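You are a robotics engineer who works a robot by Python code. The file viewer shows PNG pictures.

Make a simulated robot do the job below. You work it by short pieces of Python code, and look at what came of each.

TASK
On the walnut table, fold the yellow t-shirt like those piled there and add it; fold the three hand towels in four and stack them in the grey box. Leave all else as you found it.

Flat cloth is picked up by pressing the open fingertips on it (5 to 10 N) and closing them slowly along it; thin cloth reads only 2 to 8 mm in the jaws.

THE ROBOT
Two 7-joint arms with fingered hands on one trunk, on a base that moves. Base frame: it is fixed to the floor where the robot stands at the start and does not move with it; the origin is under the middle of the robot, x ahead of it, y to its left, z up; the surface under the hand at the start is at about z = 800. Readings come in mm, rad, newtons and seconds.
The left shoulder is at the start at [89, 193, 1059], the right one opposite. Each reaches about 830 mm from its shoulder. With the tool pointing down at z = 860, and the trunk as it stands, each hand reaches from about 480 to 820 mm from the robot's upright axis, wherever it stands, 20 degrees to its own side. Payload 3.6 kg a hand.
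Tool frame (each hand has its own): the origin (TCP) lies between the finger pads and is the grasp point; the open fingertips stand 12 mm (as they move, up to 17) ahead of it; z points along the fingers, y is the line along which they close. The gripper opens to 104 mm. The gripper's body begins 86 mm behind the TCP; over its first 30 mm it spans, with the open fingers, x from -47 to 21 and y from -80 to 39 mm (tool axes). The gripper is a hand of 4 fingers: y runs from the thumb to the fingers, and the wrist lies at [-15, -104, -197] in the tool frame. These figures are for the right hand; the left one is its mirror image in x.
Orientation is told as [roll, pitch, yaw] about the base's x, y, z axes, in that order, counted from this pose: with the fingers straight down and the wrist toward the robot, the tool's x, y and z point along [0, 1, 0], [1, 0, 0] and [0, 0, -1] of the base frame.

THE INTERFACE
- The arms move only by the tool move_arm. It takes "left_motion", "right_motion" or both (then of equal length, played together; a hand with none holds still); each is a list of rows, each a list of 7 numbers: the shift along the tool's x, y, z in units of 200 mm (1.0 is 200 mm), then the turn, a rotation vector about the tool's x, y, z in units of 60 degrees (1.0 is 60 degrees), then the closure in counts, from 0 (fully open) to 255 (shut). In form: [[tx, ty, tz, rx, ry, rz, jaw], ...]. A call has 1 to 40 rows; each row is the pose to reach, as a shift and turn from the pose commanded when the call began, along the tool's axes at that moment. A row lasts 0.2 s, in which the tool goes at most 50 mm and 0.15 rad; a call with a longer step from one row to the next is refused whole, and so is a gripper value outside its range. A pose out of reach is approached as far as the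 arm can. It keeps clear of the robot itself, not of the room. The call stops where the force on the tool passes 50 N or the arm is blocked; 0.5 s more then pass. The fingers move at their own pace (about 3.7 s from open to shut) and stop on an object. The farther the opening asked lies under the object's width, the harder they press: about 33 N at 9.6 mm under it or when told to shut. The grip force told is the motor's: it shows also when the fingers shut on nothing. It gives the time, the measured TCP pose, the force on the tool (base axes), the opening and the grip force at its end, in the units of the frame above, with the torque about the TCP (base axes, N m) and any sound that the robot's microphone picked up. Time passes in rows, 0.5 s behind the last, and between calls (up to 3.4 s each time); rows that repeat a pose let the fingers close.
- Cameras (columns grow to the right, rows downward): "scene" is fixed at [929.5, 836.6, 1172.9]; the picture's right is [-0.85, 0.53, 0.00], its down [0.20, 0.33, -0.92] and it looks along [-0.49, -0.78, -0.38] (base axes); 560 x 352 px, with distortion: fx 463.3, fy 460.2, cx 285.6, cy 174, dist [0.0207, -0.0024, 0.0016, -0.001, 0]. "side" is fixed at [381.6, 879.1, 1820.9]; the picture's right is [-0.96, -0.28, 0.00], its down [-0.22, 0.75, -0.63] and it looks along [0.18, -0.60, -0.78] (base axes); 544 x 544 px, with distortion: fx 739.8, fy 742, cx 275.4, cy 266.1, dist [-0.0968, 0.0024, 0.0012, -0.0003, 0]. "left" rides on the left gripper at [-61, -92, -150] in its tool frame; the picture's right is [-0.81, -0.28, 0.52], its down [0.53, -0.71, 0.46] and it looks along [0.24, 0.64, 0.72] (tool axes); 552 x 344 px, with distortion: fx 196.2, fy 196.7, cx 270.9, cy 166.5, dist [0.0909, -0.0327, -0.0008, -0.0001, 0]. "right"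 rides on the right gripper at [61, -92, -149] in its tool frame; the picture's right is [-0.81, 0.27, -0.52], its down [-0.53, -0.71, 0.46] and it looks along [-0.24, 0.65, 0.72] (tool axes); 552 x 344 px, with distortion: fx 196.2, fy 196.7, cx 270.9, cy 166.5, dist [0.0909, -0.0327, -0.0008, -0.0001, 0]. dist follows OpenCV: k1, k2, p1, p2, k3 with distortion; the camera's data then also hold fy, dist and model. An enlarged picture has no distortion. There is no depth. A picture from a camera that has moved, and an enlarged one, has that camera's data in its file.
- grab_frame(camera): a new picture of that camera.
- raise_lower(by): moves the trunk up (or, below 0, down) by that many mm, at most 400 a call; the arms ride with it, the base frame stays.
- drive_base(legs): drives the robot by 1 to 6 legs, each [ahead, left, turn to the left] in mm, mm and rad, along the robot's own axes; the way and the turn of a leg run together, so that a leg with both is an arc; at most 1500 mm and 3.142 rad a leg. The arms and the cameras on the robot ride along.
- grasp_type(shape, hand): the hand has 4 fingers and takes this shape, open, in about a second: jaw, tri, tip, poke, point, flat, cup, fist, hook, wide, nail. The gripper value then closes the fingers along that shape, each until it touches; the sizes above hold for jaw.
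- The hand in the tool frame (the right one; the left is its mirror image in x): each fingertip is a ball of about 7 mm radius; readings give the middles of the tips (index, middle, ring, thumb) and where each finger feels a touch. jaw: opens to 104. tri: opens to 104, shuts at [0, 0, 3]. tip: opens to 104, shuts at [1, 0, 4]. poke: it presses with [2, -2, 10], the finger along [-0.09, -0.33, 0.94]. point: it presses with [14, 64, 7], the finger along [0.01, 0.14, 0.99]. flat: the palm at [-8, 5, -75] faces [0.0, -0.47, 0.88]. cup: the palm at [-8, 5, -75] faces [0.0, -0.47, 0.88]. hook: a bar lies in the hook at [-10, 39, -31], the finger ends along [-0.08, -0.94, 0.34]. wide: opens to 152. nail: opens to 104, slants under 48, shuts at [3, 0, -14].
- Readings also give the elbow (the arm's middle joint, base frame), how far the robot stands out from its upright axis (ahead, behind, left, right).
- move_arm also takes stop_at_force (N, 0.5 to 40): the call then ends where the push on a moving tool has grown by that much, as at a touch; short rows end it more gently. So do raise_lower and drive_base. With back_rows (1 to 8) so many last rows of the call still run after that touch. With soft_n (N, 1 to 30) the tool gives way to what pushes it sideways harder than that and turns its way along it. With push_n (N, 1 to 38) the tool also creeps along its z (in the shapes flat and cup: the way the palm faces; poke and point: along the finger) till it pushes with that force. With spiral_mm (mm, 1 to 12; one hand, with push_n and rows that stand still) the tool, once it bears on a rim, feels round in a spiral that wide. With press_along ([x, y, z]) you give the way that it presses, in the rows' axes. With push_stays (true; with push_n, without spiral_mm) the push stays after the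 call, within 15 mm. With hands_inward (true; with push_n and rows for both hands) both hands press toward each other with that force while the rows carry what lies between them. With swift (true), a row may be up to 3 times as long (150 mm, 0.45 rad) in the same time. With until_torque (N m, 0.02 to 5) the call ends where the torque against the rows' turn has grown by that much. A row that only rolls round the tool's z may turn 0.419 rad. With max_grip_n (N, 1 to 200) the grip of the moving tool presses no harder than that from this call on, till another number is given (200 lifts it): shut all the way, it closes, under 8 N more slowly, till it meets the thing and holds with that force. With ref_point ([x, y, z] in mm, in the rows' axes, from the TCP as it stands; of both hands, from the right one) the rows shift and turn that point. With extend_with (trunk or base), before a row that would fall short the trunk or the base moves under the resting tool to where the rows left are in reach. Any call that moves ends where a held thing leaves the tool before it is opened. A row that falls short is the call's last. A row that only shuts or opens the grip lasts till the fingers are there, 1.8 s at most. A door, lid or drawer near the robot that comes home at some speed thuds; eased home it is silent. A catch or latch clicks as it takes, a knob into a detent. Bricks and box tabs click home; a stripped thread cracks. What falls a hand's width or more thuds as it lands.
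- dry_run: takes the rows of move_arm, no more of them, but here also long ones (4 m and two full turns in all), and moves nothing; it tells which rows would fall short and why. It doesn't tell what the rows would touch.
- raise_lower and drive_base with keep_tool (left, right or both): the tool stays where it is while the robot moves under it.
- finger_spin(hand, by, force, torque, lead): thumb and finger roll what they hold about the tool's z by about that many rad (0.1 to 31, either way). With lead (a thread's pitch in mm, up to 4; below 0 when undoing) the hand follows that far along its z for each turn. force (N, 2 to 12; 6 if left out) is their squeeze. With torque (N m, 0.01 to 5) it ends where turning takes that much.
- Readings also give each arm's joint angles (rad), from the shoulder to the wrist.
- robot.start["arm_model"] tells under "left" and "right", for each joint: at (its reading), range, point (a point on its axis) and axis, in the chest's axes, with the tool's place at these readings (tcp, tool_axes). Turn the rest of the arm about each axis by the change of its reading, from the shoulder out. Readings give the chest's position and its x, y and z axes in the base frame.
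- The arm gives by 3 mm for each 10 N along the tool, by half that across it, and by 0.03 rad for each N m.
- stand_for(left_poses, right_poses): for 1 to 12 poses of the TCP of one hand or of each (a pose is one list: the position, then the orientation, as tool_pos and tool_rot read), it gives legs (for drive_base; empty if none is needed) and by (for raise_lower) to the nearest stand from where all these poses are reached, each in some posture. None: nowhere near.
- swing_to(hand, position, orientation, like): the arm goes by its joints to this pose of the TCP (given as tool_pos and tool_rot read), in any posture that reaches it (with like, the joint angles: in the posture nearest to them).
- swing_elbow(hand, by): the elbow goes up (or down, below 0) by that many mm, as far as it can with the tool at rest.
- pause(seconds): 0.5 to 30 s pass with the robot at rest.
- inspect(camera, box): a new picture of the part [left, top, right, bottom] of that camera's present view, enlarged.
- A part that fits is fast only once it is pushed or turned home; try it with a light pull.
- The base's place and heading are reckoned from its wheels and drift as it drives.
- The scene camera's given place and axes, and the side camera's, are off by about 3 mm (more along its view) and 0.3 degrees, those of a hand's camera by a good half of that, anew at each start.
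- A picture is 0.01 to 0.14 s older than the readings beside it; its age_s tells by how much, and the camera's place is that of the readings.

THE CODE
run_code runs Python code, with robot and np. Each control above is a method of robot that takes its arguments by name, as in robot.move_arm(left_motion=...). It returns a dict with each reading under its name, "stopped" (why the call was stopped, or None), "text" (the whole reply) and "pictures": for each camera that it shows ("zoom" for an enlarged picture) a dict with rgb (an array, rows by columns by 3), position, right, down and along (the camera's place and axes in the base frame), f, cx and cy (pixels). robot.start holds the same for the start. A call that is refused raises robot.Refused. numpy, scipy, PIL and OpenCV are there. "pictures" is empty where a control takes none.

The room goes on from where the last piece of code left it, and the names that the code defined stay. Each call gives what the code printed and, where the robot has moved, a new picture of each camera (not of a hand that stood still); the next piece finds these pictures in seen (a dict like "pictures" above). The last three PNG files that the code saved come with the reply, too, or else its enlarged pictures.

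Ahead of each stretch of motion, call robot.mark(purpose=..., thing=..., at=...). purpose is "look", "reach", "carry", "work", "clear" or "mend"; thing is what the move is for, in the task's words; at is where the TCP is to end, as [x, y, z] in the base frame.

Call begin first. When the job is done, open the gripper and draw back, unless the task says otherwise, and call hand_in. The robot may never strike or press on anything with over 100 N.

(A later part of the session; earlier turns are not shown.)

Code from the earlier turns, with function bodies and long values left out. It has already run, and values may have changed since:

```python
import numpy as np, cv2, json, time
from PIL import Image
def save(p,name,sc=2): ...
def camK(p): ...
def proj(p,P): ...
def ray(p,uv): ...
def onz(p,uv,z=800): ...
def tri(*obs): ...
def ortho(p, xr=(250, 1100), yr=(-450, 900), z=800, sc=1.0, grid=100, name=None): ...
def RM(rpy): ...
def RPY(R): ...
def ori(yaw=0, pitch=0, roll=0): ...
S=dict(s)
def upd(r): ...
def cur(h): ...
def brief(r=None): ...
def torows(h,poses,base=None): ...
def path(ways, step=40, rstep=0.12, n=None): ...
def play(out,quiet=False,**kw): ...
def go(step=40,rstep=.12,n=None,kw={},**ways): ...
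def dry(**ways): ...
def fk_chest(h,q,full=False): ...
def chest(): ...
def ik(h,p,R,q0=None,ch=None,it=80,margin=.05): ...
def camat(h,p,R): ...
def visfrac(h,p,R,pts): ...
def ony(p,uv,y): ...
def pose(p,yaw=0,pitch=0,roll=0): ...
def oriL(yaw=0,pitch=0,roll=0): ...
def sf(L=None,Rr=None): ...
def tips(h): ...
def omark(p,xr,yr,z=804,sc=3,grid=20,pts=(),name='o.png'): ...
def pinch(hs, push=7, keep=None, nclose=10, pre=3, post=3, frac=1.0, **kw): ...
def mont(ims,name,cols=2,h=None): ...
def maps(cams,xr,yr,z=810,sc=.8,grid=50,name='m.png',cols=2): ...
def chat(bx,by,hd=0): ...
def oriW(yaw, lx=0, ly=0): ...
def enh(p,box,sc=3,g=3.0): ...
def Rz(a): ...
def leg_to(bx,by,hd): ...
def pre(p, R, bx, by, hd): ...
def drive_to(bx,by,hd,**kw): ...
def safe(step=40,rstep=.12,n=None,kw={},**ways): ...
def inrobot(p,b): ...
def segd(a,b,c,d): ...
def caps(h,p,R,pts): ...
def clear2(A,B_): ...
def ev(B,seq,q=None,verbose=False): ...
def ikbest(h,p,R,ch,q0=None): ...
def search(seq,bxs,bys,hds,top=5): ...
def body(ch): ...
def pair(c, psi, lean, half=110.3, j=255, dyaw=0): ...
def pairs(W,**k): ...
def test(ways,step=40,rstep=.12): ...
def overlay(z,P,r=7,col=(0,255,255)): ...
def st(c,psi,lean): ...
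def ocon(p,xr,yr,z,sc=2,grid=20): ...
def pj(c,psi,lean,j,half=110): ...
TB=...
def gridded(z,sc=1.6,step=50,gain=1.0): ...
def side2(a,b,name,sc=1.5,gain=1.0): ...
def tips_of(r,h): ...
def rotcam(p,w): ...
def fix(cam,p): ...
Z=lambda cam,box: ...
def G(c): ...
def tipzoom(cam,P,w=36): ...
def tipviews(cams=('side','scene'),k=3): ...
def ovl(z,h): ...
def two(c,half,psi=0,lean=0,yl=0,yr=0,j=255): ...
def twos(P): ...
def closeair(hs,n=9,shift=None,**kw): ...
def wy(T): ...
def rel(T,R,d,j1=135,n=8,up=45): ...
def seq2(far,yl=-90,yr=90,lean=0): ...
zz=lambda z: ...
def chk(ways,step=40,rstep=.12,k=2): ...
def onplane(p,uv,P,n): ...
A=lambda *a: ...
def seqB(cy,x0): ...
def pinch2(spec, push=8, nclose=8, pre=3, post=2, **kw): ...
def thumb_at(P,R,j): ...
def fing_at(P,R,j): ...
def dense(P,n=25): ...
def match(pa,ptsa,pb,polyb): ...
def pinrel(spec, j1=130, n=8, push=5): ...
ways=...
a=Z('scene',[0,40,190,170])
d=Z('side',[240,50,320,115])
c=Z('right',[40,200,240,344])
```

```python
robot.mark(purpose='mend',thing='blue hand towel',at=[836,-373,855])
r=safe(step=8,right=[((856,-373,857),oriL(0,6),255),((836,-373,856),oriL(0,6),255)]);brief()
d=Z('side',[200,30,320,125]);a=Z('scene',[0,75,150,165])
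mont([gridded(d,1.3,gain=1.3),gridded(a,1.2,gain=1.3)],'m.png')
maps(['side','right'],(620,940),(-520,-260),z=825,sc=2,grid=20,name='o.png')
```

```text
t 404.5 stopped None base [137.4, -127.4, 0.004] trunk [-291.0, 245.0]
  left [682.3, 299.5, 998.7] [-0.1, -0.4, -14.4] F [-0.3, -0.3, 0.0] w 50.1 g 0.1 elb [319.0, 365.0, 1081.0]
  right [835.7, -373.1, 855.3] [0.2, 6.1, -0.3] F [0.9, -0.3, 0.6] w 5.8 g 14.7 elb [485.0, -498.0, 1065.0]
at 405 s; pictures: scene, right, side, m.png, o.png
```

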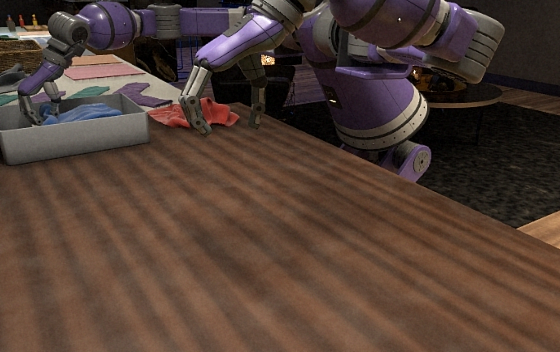

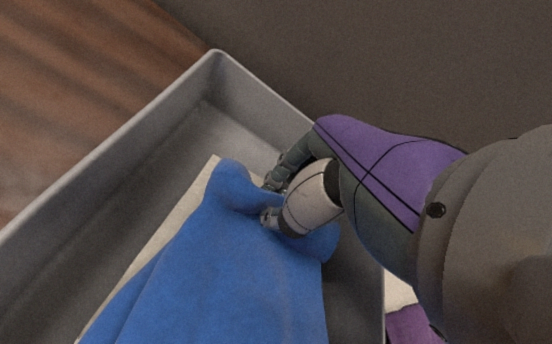

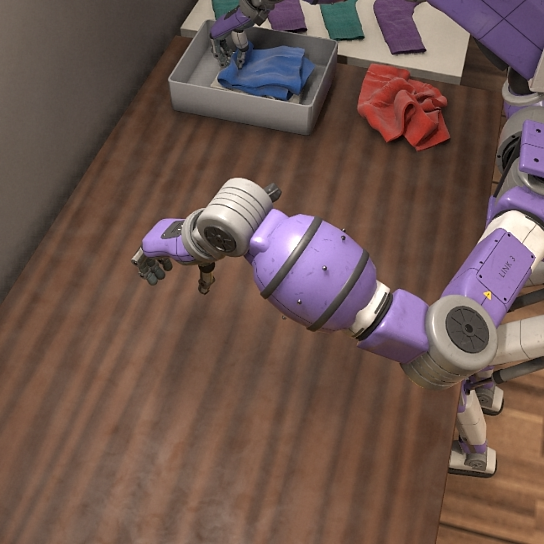

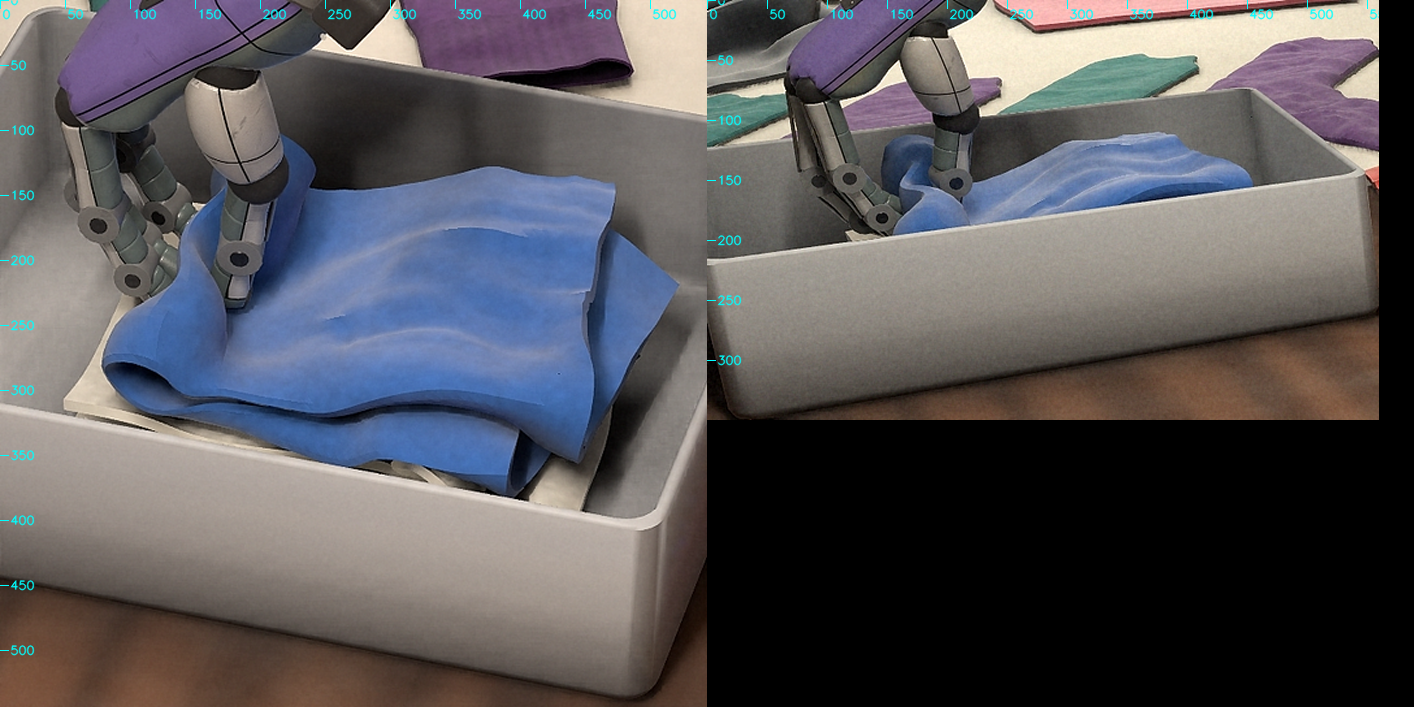

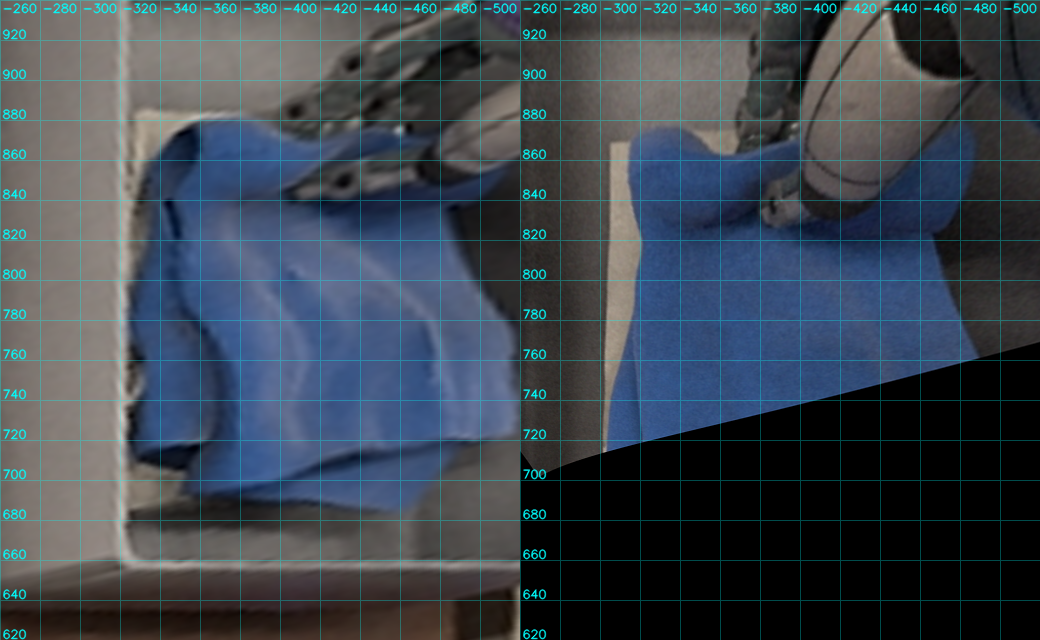

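```python
p,R=cur('right')
robot.mark(purpose='clear',thing='blue hand towel',at=[850,-373,925])
r=play({'right':rel(p,R,A(17,0,0),j1=140,n=8,up=68)},quiet=True);brief()
d=Z('side',[195,20,325,125]);a=Z('scene',[0,75,150,165]);c=G('right')
mont([gridded(d,1.3,gain=1.3),gridded(a,1.2,gain=1.3)],'m.png')
maps(['side','right'],(620,940),(-520,-260),z=850,sc=2,grid=20,name='o.png')
```

```text
t 407.5 stopped None base [137.4, -127.4, 0.004] trunk [-291.0, 245.0]
  left [682.3, 299.7, 998.6] [-0.1, -0.4, -14.3] F [-0.5, 0.0, -0.1] w 50.1 g 0.0 elb [319.0, 365.0, 1081.0]
  right [853.6, -372.3, 927.0] [0.2, 6.1, -0.4] F [0.0, -0.1, 0.3] w 45.5 g 0.0 elb [498.0, -475.0, 1092.0]
at 407 s; pictures: scene, right, side, m.png, o.png
```

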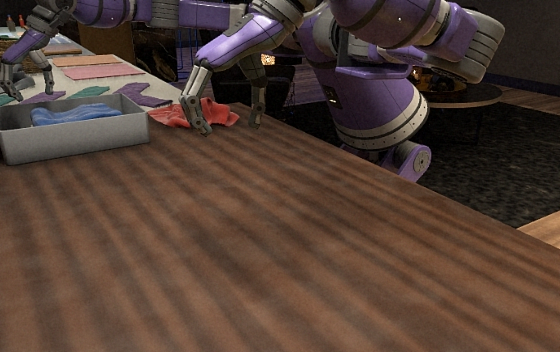

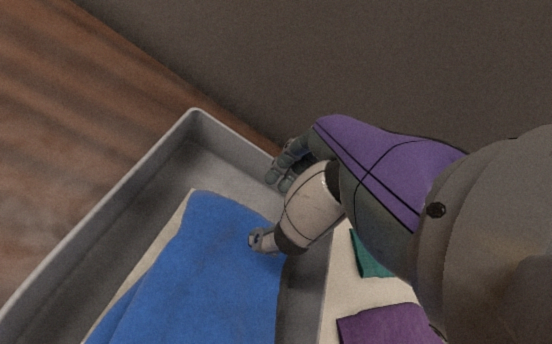

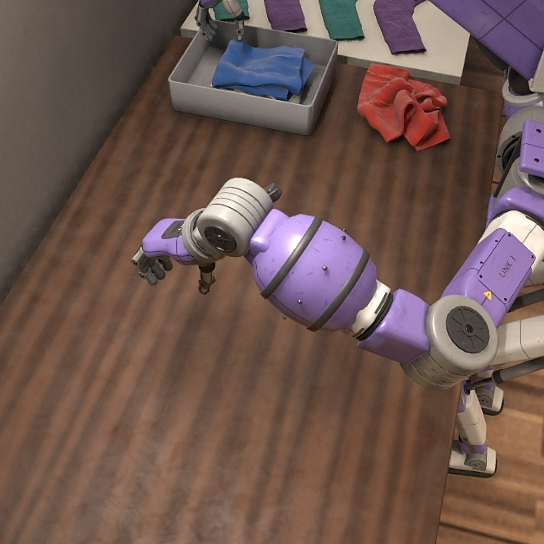

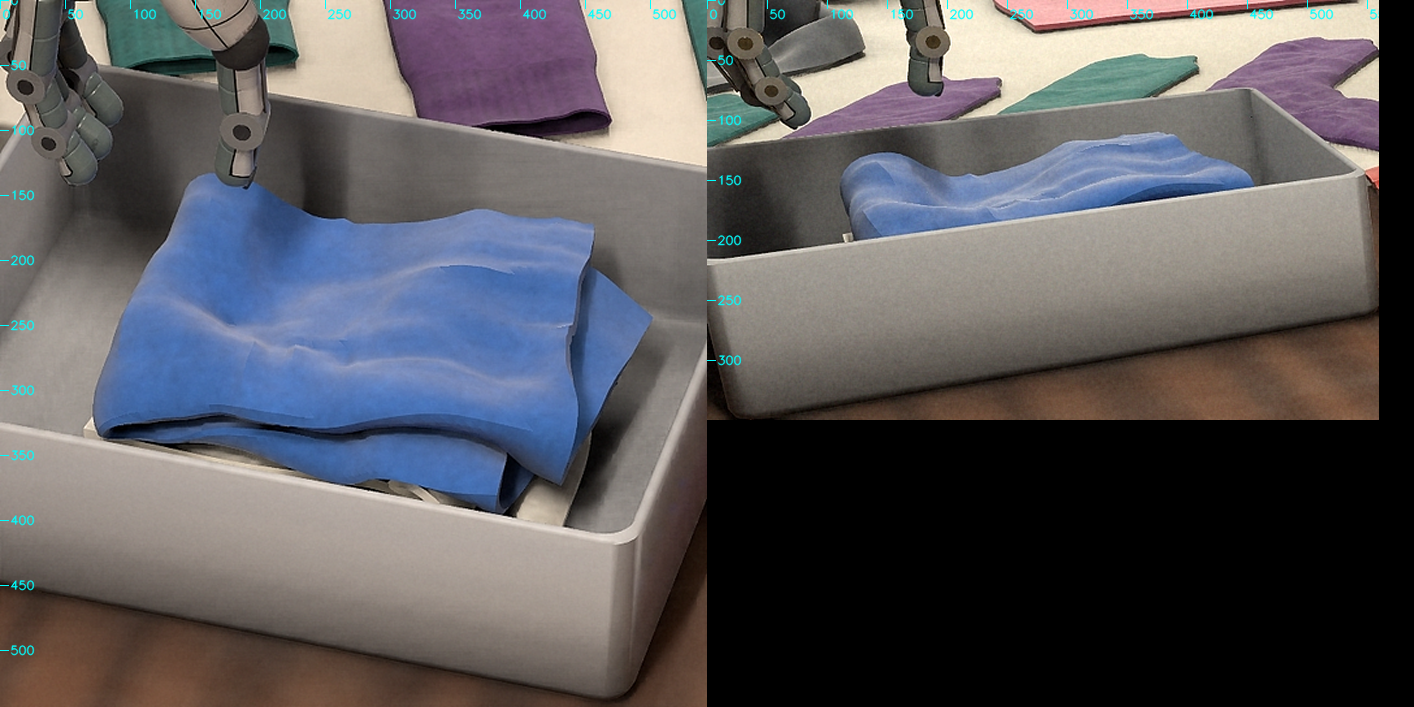

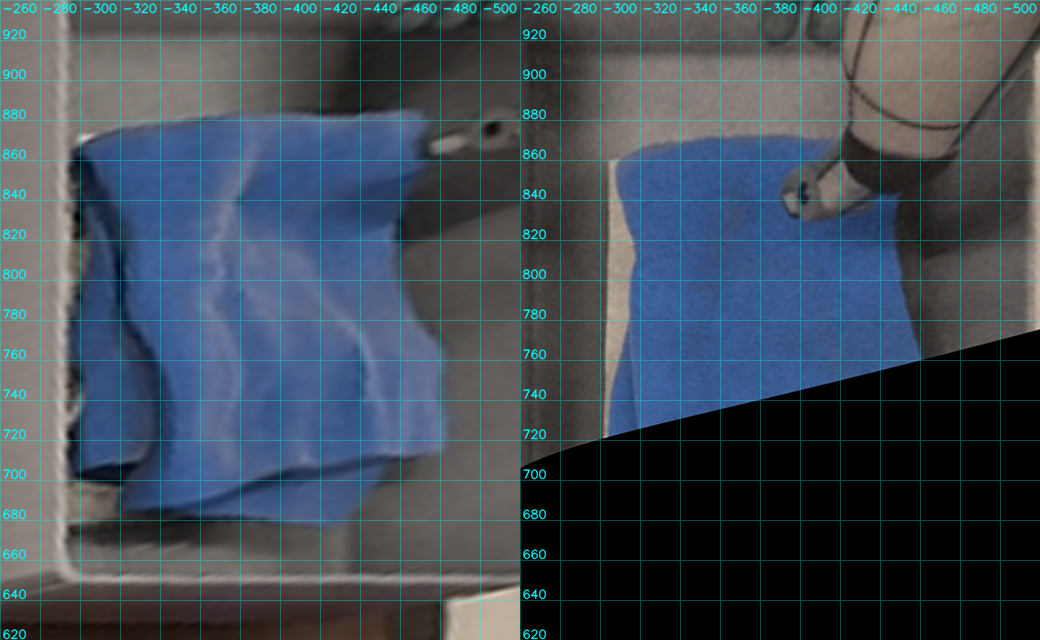

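```python
robot.mark(purpose='work',thing='blue hand towel',at=[742,-390,850])
Rp=oriL(0,0)
r=safe(step=30,right=[((790,-383,920),Rp,150),((745,-390,888),Rp,160)])
r=play({'right':[(A(742,-390,z),Rp,160) for z in(878,868,858,848,840)]},quiet=True,stop_at_force=9);brief()
robot.mark(purpose='clear',thing='blue hand towel',at=[700,-385,960])
r=safe(step=35,right=[((740,-390,900),Rp,160),((700,-385,965),Rp,160)]);brief()
d=Z('side',[195,20,325,125]);a=Z('scene',[0,75,150,165]);c=G('right')
mont([gridded(d,1.3,gain=1.3),gridded(a,1.2,gain=1.3)],'m.png')
```

```text
t 411.7 stopped stopped in row 5 (right hand): the force on the tool changed by as much as was asked; the commanded pose now lies on the row's line, as far along as the tool got base [137.4, -127.4, 0.004] trunk [-293.0, 243.0]
  left [681.9, 299.9, 998.7] [-0.1, -0.4, -14.3] F [-0.4, -0.2, 0.0] w 50.1 g 0.0 elb [319.0, 365.0, 1081.0]
  right [743.3, -388.8, 849.3] [0.3, -0.7, -0.2] F [0.8, 0.6, 5.9] w 37.5 g 0.2 elb [405.0, -576.9, 1061.0]
t 413.2 stopped None base [137.4, -127.4, 0.004] trunk [-293.0, 243.0]
  left [682.4, 299.6, 998.6] [-0.1, -0.3, -14.4] F [-0.2, -0.2, 0.3] w 50.1 g 0.0 elb [318.0, 365.0, 1082.0]
  right [700.6, -385.9, 961.8] [0.1, 0.5, -0.2] F [0.4, 0.2, -0.1] w 38.4 g 0.1 elb [385.0, -587.0, 1098.0]
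at 413 s; pictures: scene, right, side, m.png
```

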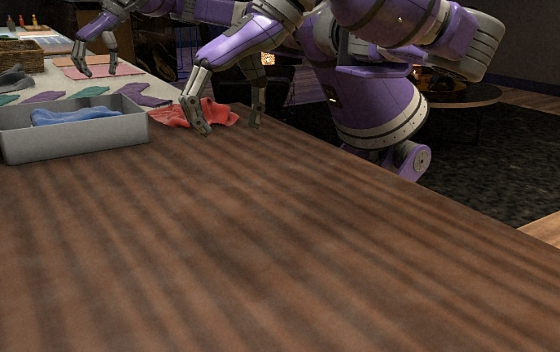

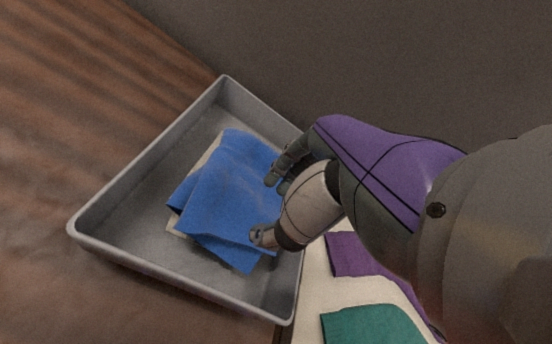

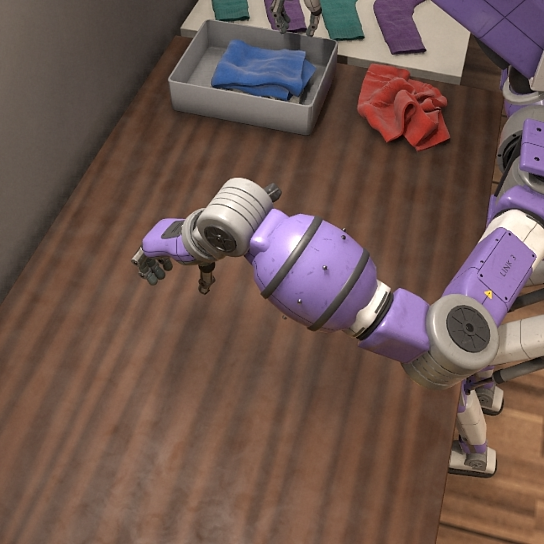

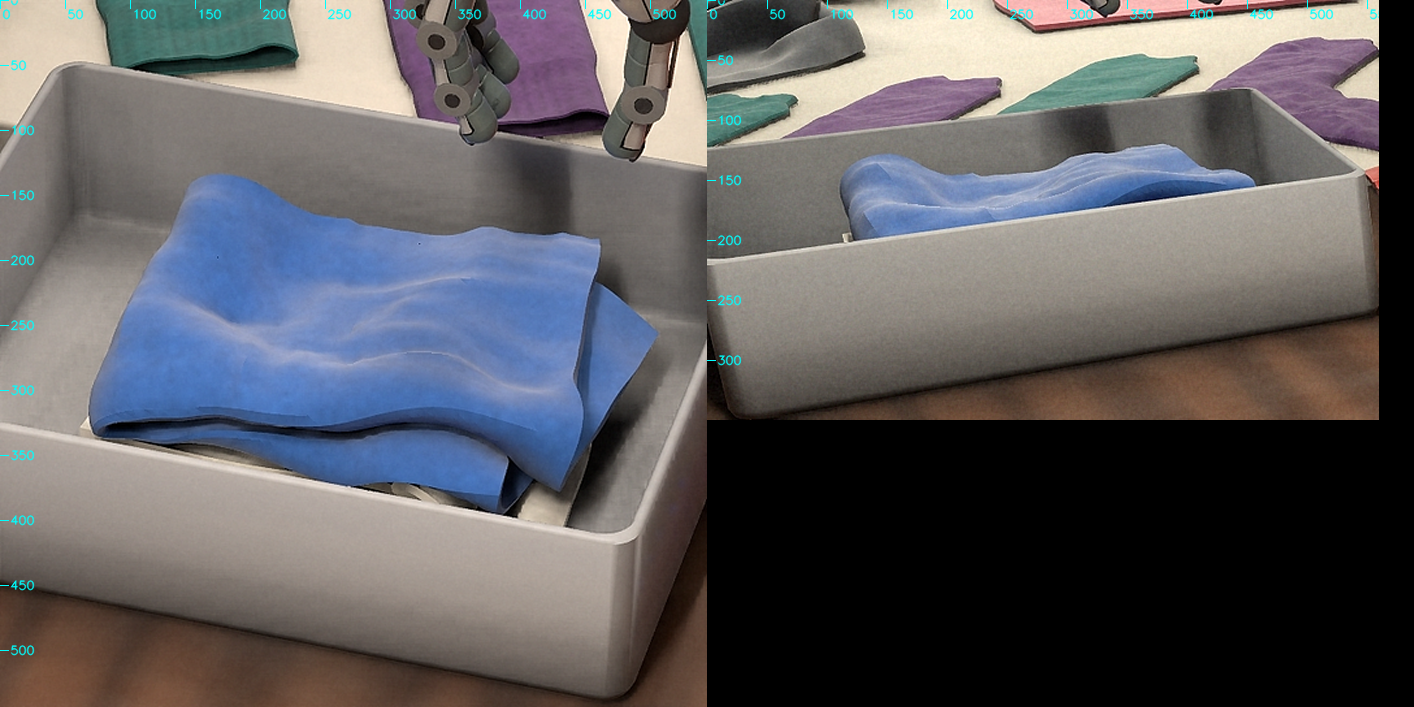

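```python
rs=Z('side',[350,55,460,160]);TB['r_side2']=rs
Image.fromarray(gridded(rs,1.9,gain=1.25)).save('m.png')
mont([gridded(TB['r_scene'],1.7,gain=1.3),gridded(TB['r_r2'],1.7,gain=1.0),gridded(TB['r_r1'],1.7,gain=1.2)],'o.png',1)
maps([rs,TB['r_scene'],TB['r_r2'],TB['r_r1']],(330,610),(-560,-240),z=804,sc=2,grid=20,name='p.png')
```

```text
at 413 s; pictures: m.png, o.png, p.png
```

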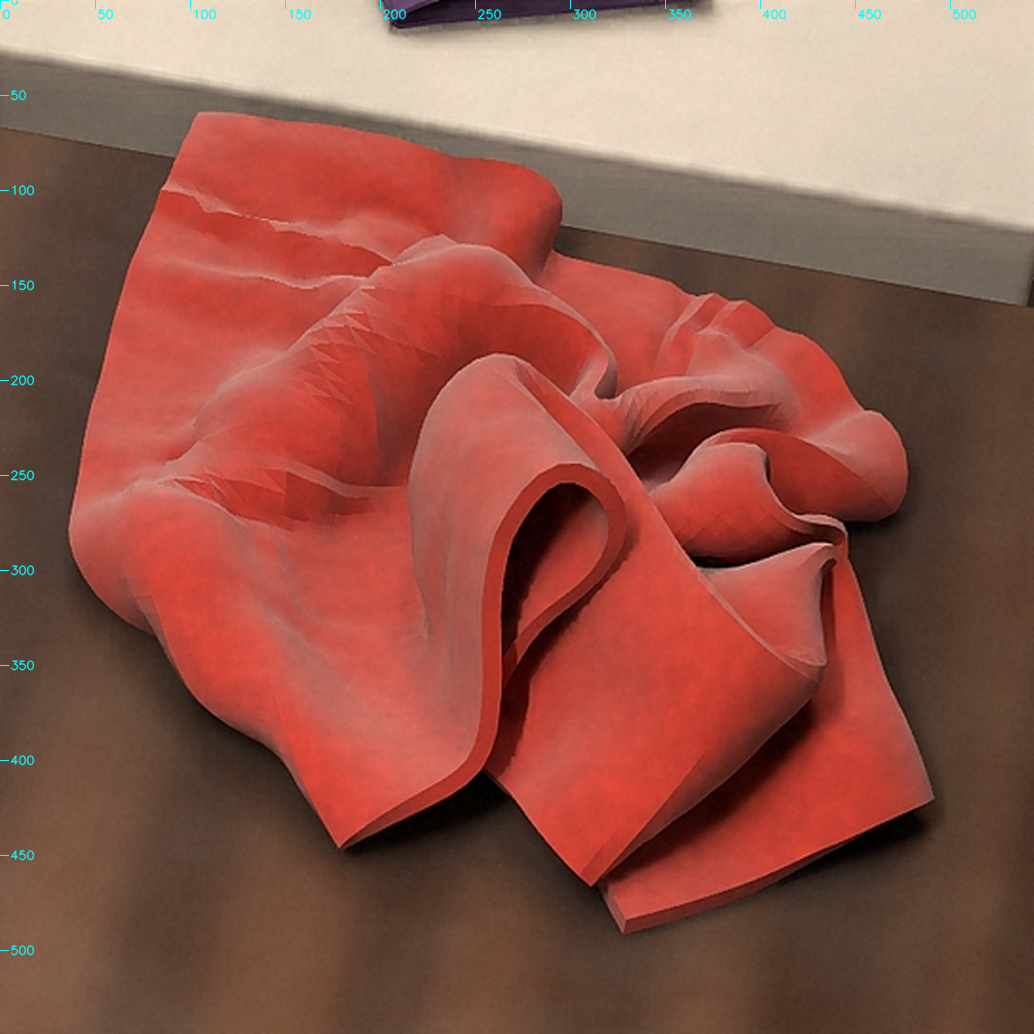

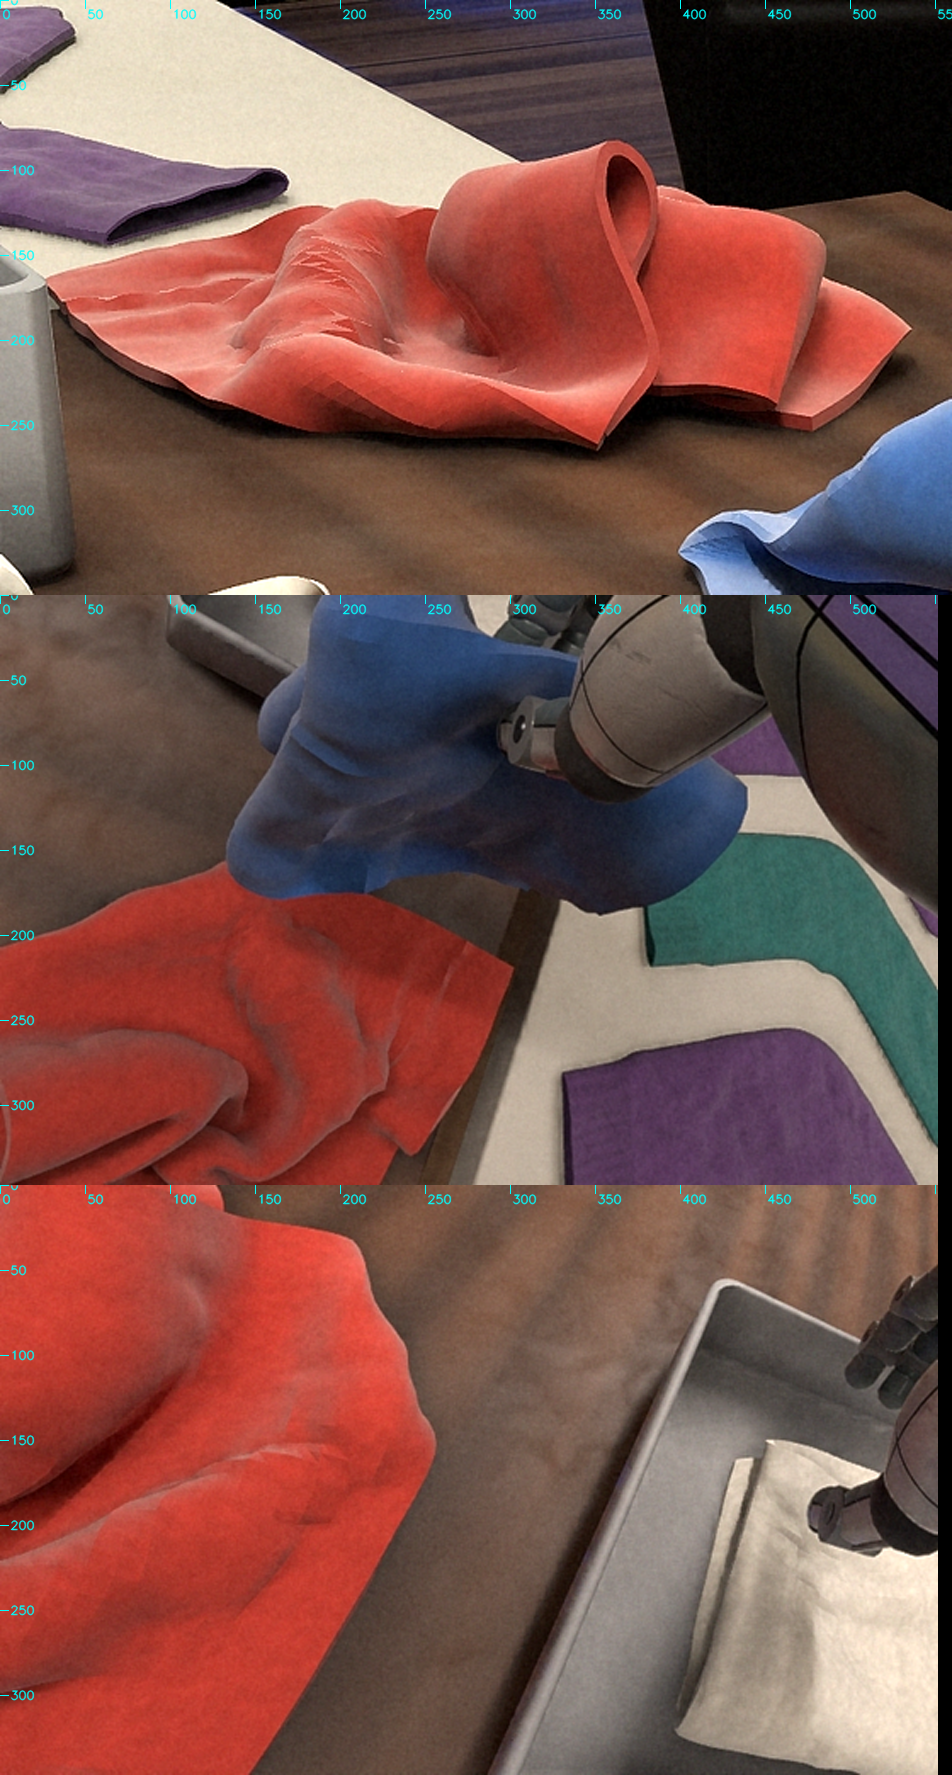

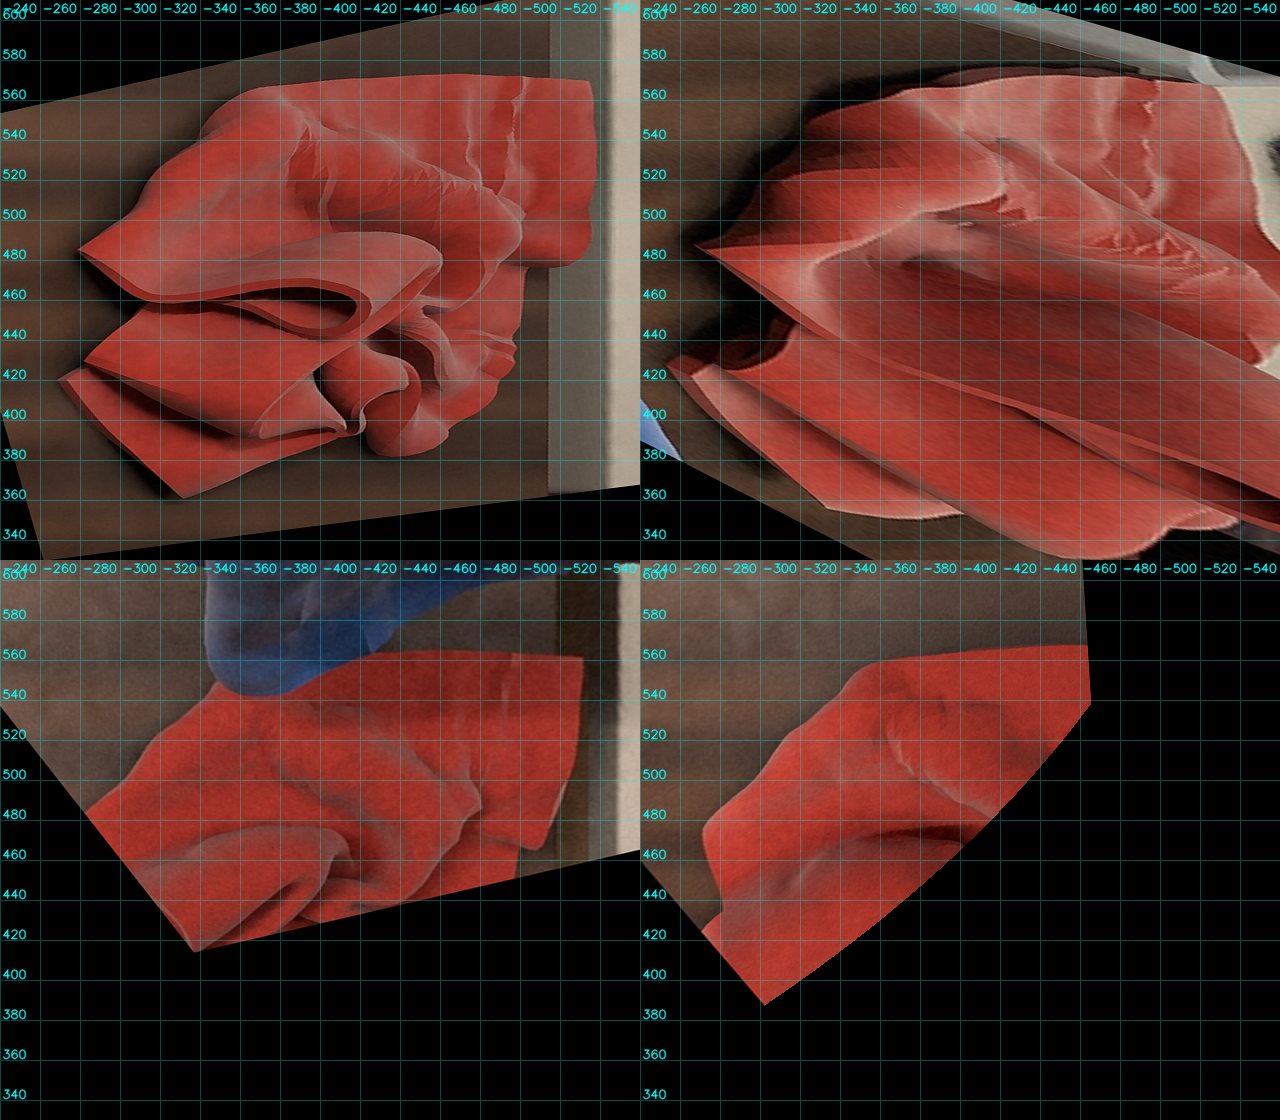

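```python
rc=TB['r_scene']
print('R1',tri((rs,(179,446)),(rc,(352,262))),tri((rs,(179,446)),(TB['r_r1'],(208,33))))
print('R5',tri((rs,(104,60)),(TB['r_r2'],(302,218))),tri((rs,(104,60)),(rc,(28,164))))
_=match(rs,[(150,400),(105,370),(80,335),(40,290),(40,260),(60,180)],rc,[(352,262),(300,258),(240,256),(180,252),(140,240),(100,226),(60,200),(28,168)])
_=match(rs,[(215,425),(250,395),(257,340),(262,290),(298,250)],rc,[(352,262),(375,235),(385,212),(378,180),(360,150),(352,115),(360,88)])
q0={'left':np.array(S['left_joint angles']),'right':np.array(S['right_joint angles'])}
for yl in(45,60,75):
    sq=[{'left':(A(497,-308,815),oriL(yl,6)),'right':(A(553,-497,815),oriL(-10,5))}]
    print(yl,search(sq,[-100,-40,0],[-450,-380,-300,-230],[0,15,30],top=4))
```

```text
R1 (array([ 483.59698013, -278.96314546,  802.36516667]), [1.5818457604857457, 1.581845760485636]) (array([ 481.95616913, -274.30240329,  809.44168725]), [2.384225619356853, 2.3842256193568847])
R5 (array([ 564.99044611, -528.50846079,  808.14312096]), [3.346950185126247, 3.3469501851266252]) (array([ 566.9196619 , -529.84479861,  804.46465708]), [2.4861976659868654, 2.486197665986908])
(150, 400) [ 502. -310.  799.] 0.5 [290. 258.]
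(105, 370) [ 525. -323.  799.] 0.0 [235. 256.]
(80, 335) [ 540. -345.  798.] 0.1 [190. 253.]
(40, 290) [ 562. -362.  804.] 0.1 [133. 238.]
(40, 260) [ 567. -383.  804.] 0.3 [110. 230.]
(60, 180) [ 571. -443.  802.] 0.3 [ 67. 204.]
(215, 425) [ 470. -265.  830.] 0.2 [384. 207.]
(250, 395) [ 460. -291.  828.] 0.1 [382. 196.]
(257, 340) [ 462. -306.  845.] 0.3 [363. 155.]
(262, 290) [ 463. -312.  866.] 0.0 [353. 110.]
(298, 250) [ 452. -332.  873.] 1.3 [360.  88.]
45 [((1, -37, 961), -100, -450, 0), ((0, -37, 961), -100, -450, 15), ((0, -37, 961), -100, -450, 30), ((0, -37, 961), -100, -380, 0)]
60 [((1, -24, 961), -100, -450, 0), ((0, -24, 961), -100, -450, 15), ((0, -24, 961), -100, -380, 0), ((0, -24, 961), -100, -380, 15)]
75 [((2, -26, 961), 0, -380, 30), ((1, -27, 961), -100, -450, 0), ((0, -27, 961), -100, -450, 15), ((0, -27, 961), -100, -380, 0)]
at 413 s; pictures: none, as the robot has not moved
```

```python
sq=[{'left':(A(491,-296,900),oriL(75,6)),'right':(A(600,-600,1000),oriL(-10,0))},
    {'left':(A(491,-296,815),oriL(80,8)),'right':(A(600,-600,1000),oriL(-10,0))},
    {'left':(A(555,-280,900),oriL(0,3)),'right':(A(553,-497,815),oriL(-10,5))},
    {'left':(A(590,-210,1100),oriL(0,0)),'right':(A(590,-420,1100),oriL(0,0))}]
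for B in[(-40,-330,0),(-80,-330,0),(-40,-280,0),(-80,-280,0),(-40,-230,0),(-40,-280,10),(-40,-330,10),(-20,-380,15),(-80,-230,-10),(-80,-180,-15)]:
    print(B,ev(B,sq,q=q0),ev(B,[{'left':s['left']} for s in sq[:2]],q=q0),ev(B,sq[2:],q=q0))
```

```text
(-40, -330, 0) (1, 32, 961) (0, 139, 965) (0, 32, 961)
(-80, -330, 0) (0, 32, 961) (0, 156, 965) (0, 32, 961)
(-40, -280, 0) (0, 32, 961) (0, 127, 965) (0, 32, 961)
(-80, -280, 0) (0, 32, 961) (0, 137, 965) (0, 32, 961)
(-40, -230, 0) (0, 32, 961) (0, 111, 965) (0, 32, 961)
(-40, -280, 10) (0, 32, 961) (0, 102, 965) (0, 32, 961)
(-40, -330, 10) (0, 32, 961) (0, 120, 965) (0, 32, 961)
(-20, -380, 15) (0, 32, 961) (0, 119, 965) (0, 32, 961)
(-80, -230, -10) (0, 32, 961) (0, 151, 965) (0, 32, 961)
(-80, -180, -15) (0, 32, 961) (0, 148, 965) (0, 32, 961)
at 413 s; pictures: none, as the robot has not moved
```

```python
def seqR(cy,xf,psi=0):
    M=Rz(np.radians(psi));c0=A(xf,cy,0);s=[]
    for dx,z in[(15,1230),(15,1180),(-100,1080),(-195,985),(-110,920),(-25,820)]:
        s.append({h:(c0+M@A(dx,sg*112,z),oriL(psi,0)) for h,sg in(('left',1),('right',-1))})
    s2=[{'left':(c0+M@A(-42,dy,z),oriL(psi-90,4)),'right':(c0+M@A(-155,dy,z),oriL(psi+90,-5))} for dy,z in[(-120,815),(0,915),(105,830),(125,890)]]
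    return s,s2
for B in[(0,-105,-12),(-30,-130,-15),(-30,-160,-15),(-50,-140,-20),(-40,-190,-10)]:
    print(B,'pick',ev(B,sq,q=q0))
    for cy,xf,psi in[(-100,690,0),(-100,660,0),(-130,640,-5),(-110,630,0)]:
        s,s2=seqR(cy,xf,psi);print('   ',cy,xf,psi,ev(B,s,q=q0),ev(B,s2,q=q0))
```

```text
(0, -105, -12) pick (0, 32, 961)
    -100 690 0 (59, -13, 957) (0, 19, 942)
    -100 660 0 (35, -13, 957) (0, 19, 942)
    -130 640 -5 (11, 11, 957) (0, 19, 942)
    -110 630 0 (13, 10, 940) (1, 19, 943)
(-30, -130, -15) pick (0, 32, 961)
    -100 690 0 (95, -2, 957) (7, 19, 942)
    -100 660 0 (67, -20, 957) (0, 19, 942)
    -130 640 -5 (42, -21, 957) (0, 19, 942)
    -110 630 0 (44, -26, 957) (1, 19, 943)
(-30, -160, -15) pick (0, 32, 961)
    -100 690 0 (95, -22, 957) (23, 19, 942)
    -100 660 0 (70, -28, 957) (5, 19, 942)
    -130 640 -5 (50, -5, 957) (0, 19, 942)
    -110 630 0 (49, -34, 957) (0, 19, 942)
(-50, -140, -20) pick (1, 32, 961)
    -100 690 0 (120, 13, 956) (50, 19, 942)
    -100 660 0 (98, -24, 957) (34, 19, 942)
    -130 640 -5 (70, -30, 957) (9, 19, 943)
    -110 630 0 (67, -32, 957) (7, 19, 942)
(-40, -190, -10) pick (0, 32, 961)
    -100 690 0 (99, -2, 957) (22, 19, 942)
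    -100 660 0 (72, -22, 957) (4, 19, 943)
    -130 640 -5 (44, -23, 957) (0, 19, 942)
    -110 630 0 (47, -26, 957) (0, 19, 942)
at 413 s; pictures: none, as the robot has not moved
```

```python
B=(-25,-175,-12)
RR1=oriL(80,8)
def after(h,B):
    p,R=cur(h);b=np.array(S['robot x, y, heading']);M=Rz(np.radians(B[2])-b[2]);return M@(p-[b[0],b[1],0])+[B[0],B[1],0],M@R
pl,Rl=after('left',B);pr,Rr_=after('right',B);print(np.round(pl),np.round(pr))
T1=thumb_at((486,-324,814),RR1,150);print(T1)
sq=[{'left':(pl,Rl),'right':(pr,Rr_)},{'left':(A(560,-60,970),oriL(15,3)),'right':(A(520,-560,965),oriL(-12,2))},{'left':(A(515,-220,930),oriL(55,6)),'right':(A(560,-580,965),oriL(-12,4))},
    {'left':(T1+A(2,8,65),RR1),'right':(A(575,-590,960),oriL(-12,4))},{'left':(T1,RR1),'right':(A(575,-590,960),oriL(-12,4))}]
print(ev(B,sq,q=q0,verbose=True))
```

```text
[598. 127. 999.] [ 471. -547.  962.]
[ 491.01995064 -295.53044517  811.95679619]
left [598. 127. 999.] 0 [ 2.26  1.35 -1.25  1.55  1.62 -1.32 -0.05] [ 256.  268. 1082.] 320
right [ 471. -547.  962.] 0 [ 2.37  1.13 -1.5   1.92  1.27 -1.33  0.84] [ 120. -677. 1098.] 225
  arms 535
left [560. -60. 970.] 0 [ 2.29  0.95 -1.37  1.96  1.15 -1.74  1.38] [ 350.  185. 1096.] 173
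right [ 520. -560.  965.] 0 [ 2.36  0.99 -1.51  1.67  1.3  -1.3   0.71] [ 159. -660. 1103.] 258
  arms 289
left [ 515. -220.  930.] 0 [ 2.42  0.33 -1.66  1.64  1.45 -1.96  2.4 ] [ 407.    6. 1137.] 136
right [ 560. -580.  965.] 0 [ 2.35  0.86 -1.51  1.39  1.35 -1.29  0.56] [ 193. -641. 1106.] 277
  arms 132
left [ 493. -288.  877.] 0 [ 2.32  0.07 -1.71  1.33  1.6  -1.96  2.83] [ 404.  -77. 1108.] 148
right [ 575. -590.  960.] 0 [ 2.34  0.82 -1.51  1.29  1.36 -1.26  0.5 ] [ 204. -633. 1105.] 280
  arms 66
left [ 491. -296.  812.] 0 [ 2.22  0.03 -1.78  1.3   1.53 -1.87  2.85] [ 404.  -89. 1072.] 172
right [ 575. -590.  960.] 0 [ 2.34  0.82 -1.51  1.29  1.36 -1.26  0.5 ] [ 204. -633. 1105.] 280
  arms 83
(0, 66, 962)
at 413 s; pictures: none, as the robot has not moved
```

```python
for B in[(-30,-250,0),(-30,-200,0)]:
    pl,Rl=after('left',B);pr,Rr_=after('right',B)
    sq=[{'left':(pl,Rl),'right':(pr,Rr_)},{'left':(A(530,-60,970),oriL(20,3)),'right':(A(550,-550,965),oriL(-6,2))},{'left':(A(505,-220,930),oriL(58,6)),'right':(A(570,-580,965),oriL(-12,4))},
    {'left':(T1+A(2,8,65),RR1),'right':(A(575,-585,955),oriL(-12,4))},{'left':(T1,RR1),'right':(A(575,-585,955),oriL(-12,4))}]
    print(B,ev(B,sq,q=q0,verbose=True))
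```

```text
left [517. 175. 999.] 0 [ 2.26  1.35 -1.25  1.55  1.62 -1.32 -0.05] [ 153.  242. 1082.] 320
right [ 532. -511.  962.] 0 [ 2.37  1.13 -1.5   1.92  1.27 -1.33  0.84] [ 216. -711. 1098.] 225
  arms 535
left [530. -60. 970.] 0 [ 2.3   0.85 -1.38  1.92  1.16 -1.7   1.34] [ 285.  158. 1099.] 161
right [ 550. -550.  965.] 0 [ 2.37  1.12 -1.51  1.79  1.28 -1.35  0.79] [ 217. -711. 1099.] 257
  arms 278
left [ 505. -220.  930.] 0 [ 2.38  0.25 -1.6   1.62  1.38 -1.96  2.3 ] [ 362.   -6. 1127.] 126
right [ 570. -580.  965.] 0 [ 2.38  1.08 -1.52  1.64  1.28 -1.38  0.78] [ 228. -704. 1101.] 282
  arms 132
left [ 493. -288.  877.] 0 [ 2.3  -0.   -1.67  1.34  1.5  -1.97  2.69] [ 369.  -87. 1101.] 138
right [ 575. -585.  955.] 0 [ 2.36  1.08 -1.52  1.62  1.27 -1.35  0.76] [ 228. -704. 1098.] 289
  arms 61
left [ 491. -296.  812.] 0 [ 2.19 -0.04 -1.74  1.31  1.43 -1.88  2.72] [ 370.  -97. 1066.] 165
right [ 575. -585.  955.] 0 [ 2.36  1.08 -1.52  1.62  1.27 -1.35  0.76] [ 228. -704. 1098.] 289
  arms 76
(-30, -250, 0) (0, 61, 962)
left [517. 225. 999.] 0 [ 2.26  1.35 -1.25  1.55  1.62 -1.32 -0.05] [ 153.  292. 1082.] 320
right [ 532. -461.  962.] 0 [ 2.37  1.13 -1.5   1.92  1.27 -1.33  0.84] [ 216. -661. 1098.] 225
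  arms 535
left [530. -60. 970.] 0 [ 2.31  0.71 -1.39  1.89  1.15 -1.75  1.44] [ 312.  174. 1104.] 138
right [ 550. -550.  965.] 0 [ 2.37  1.2  -1.5   1.72  1.32 -1.31  0.64] [ 196. -672. 1094.] 290
  arms 278
left [ 505. -220.  930.] 0 [ 2.39  0.1  -1.61  1.48  1.4  -1.96  2.32] [ 365.   -5. 1131.] 115
right [ 570. -580.  965.] 0 [ 2.37  1.14 -1.51  1.55  1.31 -1.34  0.63] [ 212. -664. 1098.] 310
  arms 132
left [ 493. -288.  877.] 0 [ 2.29 -0.18 -1.67  1.13  1.5  -1.97  2.65] [ 359.  -90. 1098.] 120
right [ 575. -585.  955.] 0 [ 2.35  1.14 -1.52  1.53  1.31 -1.31  0.62] [ 213. -663. 1095.] 312
  arms 61
left [ 491. -296.  812.] 0 [ 2.18 -0.21 -1.74  1.09  1.44 -1.88  2.68] [ 358. -101. 1063.] 143
right [ 575. -585.  955.] 0 [ 2.35  1.14 -1.52  1.53  1.31 -1.31  0.62] [ 213. -663. 1095.] 312
  arms 76
(-30, -200, 0) (1, 61, 962)
at 413 s; pictures: none, as the robot has not moved
```

```python
robot.mark(purpose='reach',thing='red hand towel',at=[492,-292,880])
r=drive_to(-30,-220,0);brief()
RR1=oriL(77,6);T1=thumb_at((486,-324,814),RR1,150)
ways=dict(left=[((530,-40,975),oriL(18,2),140),((505,-215,935),oriL(56,4),146),(T1+A(3,12,72),RR1,150)],
          right=[((552,-535,965),oriL(-5,2),160),((570,-575,962),oriL(-10,4),160),((575,-585,955),oriL(-10,5),160)])
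print(chk(ways))
```

```text
>> ['stops so far: 1']
t 415.3 stopped None base [-25.6, -221.5, -0.007] trunk [-294.0, 242.0]
  left [520.0, 201.8, 998.6] [-0.1, -0.4, -14.9] F [-0.2, -0.2, 0.1] w 50.1 g 0.0 elb [156.0, 271.0, 1082.0]
  right [531.6, -483.5, 961.9] [0.1, 0.6, -0.7] F [0.1, -0.1, 0.0] w 38.4 g 0.1 elb [215.0, -682.0, 1098.0]
(17, (1, 62, 1018), 'every row is in reach\nleft fingertips at the last pose, as now bent (base frame): [[508.0, -254.0, 878.0], [491.0, -250.0, 878.0], [475.0, -245.0, 882.0], [487.0, -317.0, 886.0]]\nright fingertips at the last pose, as now bent (base frame): [[602.0, -584.0, 949.0], [598.0, -600.0, 949.0], [597.0, -617.0, 953.0], [548.0, -580.0, 954.0]]')
at 415 s; pictures: scene, right, left, side
```

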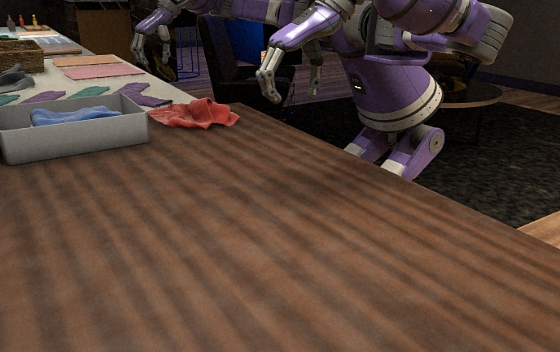

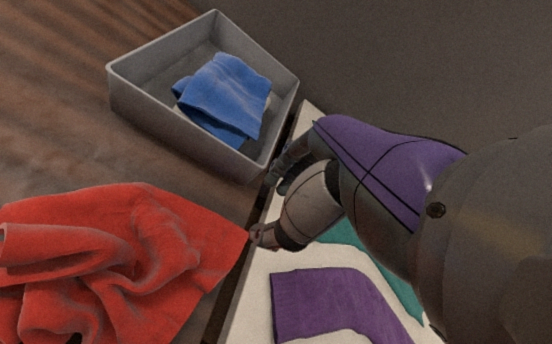

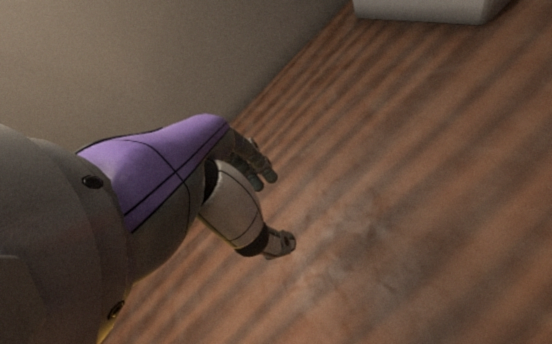

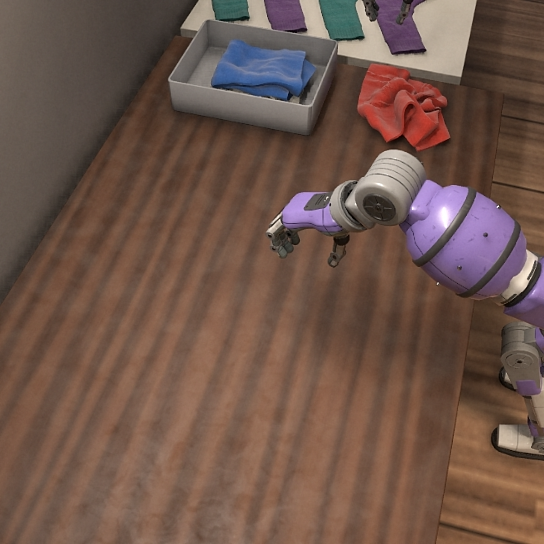

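```python
TB['r_r3']=Z('right',[0,160,290,344])
im1=ortho(TB['r_r3'],xr=(400,640),yr=(-580,-240),z=804,sc=2,grid=20)
r=safe(**ways);brief();print(np.round(tips('left')))
b=Z('left',[150,100,420,340]);a=Z('scene',[140,70,260,145])
mont([gridded(a,1.2,gain=1.4),gridded(b,1.2,gain=1.4)],'m.png')
mont([im1,ortho(b,xr=(400,640),yr=(-480,-200),z=804,sc=2,grid=20)],'o.png')
```

```text
t 419.7 stopped None base [-25.9, -221.6, -0.007] trunk [-294.0, 242.0]
  left [495.1, -283.1, 884.6] [0.2, 5.9, 77.1] F [-0.5, -0.3, 0.0] w 42.6 g 0.0 elb [362.0, -92.0, 1123.0]
  right [574.7, -585.3, 955.3] [-0.1, 5.1, -10.0] F [0.0, 0.3, 0.4] w 38.4 g 0.1 elb [221.0, -679.0, 1096.0]
[[ 507. -257.  878.]
 [ 491. -253.  877.]
 [ 474. -248.  882.]
 [ 489. -312.  885.]]
at 420 s; pictures: scene, right, left, side, m.png, o.png
```

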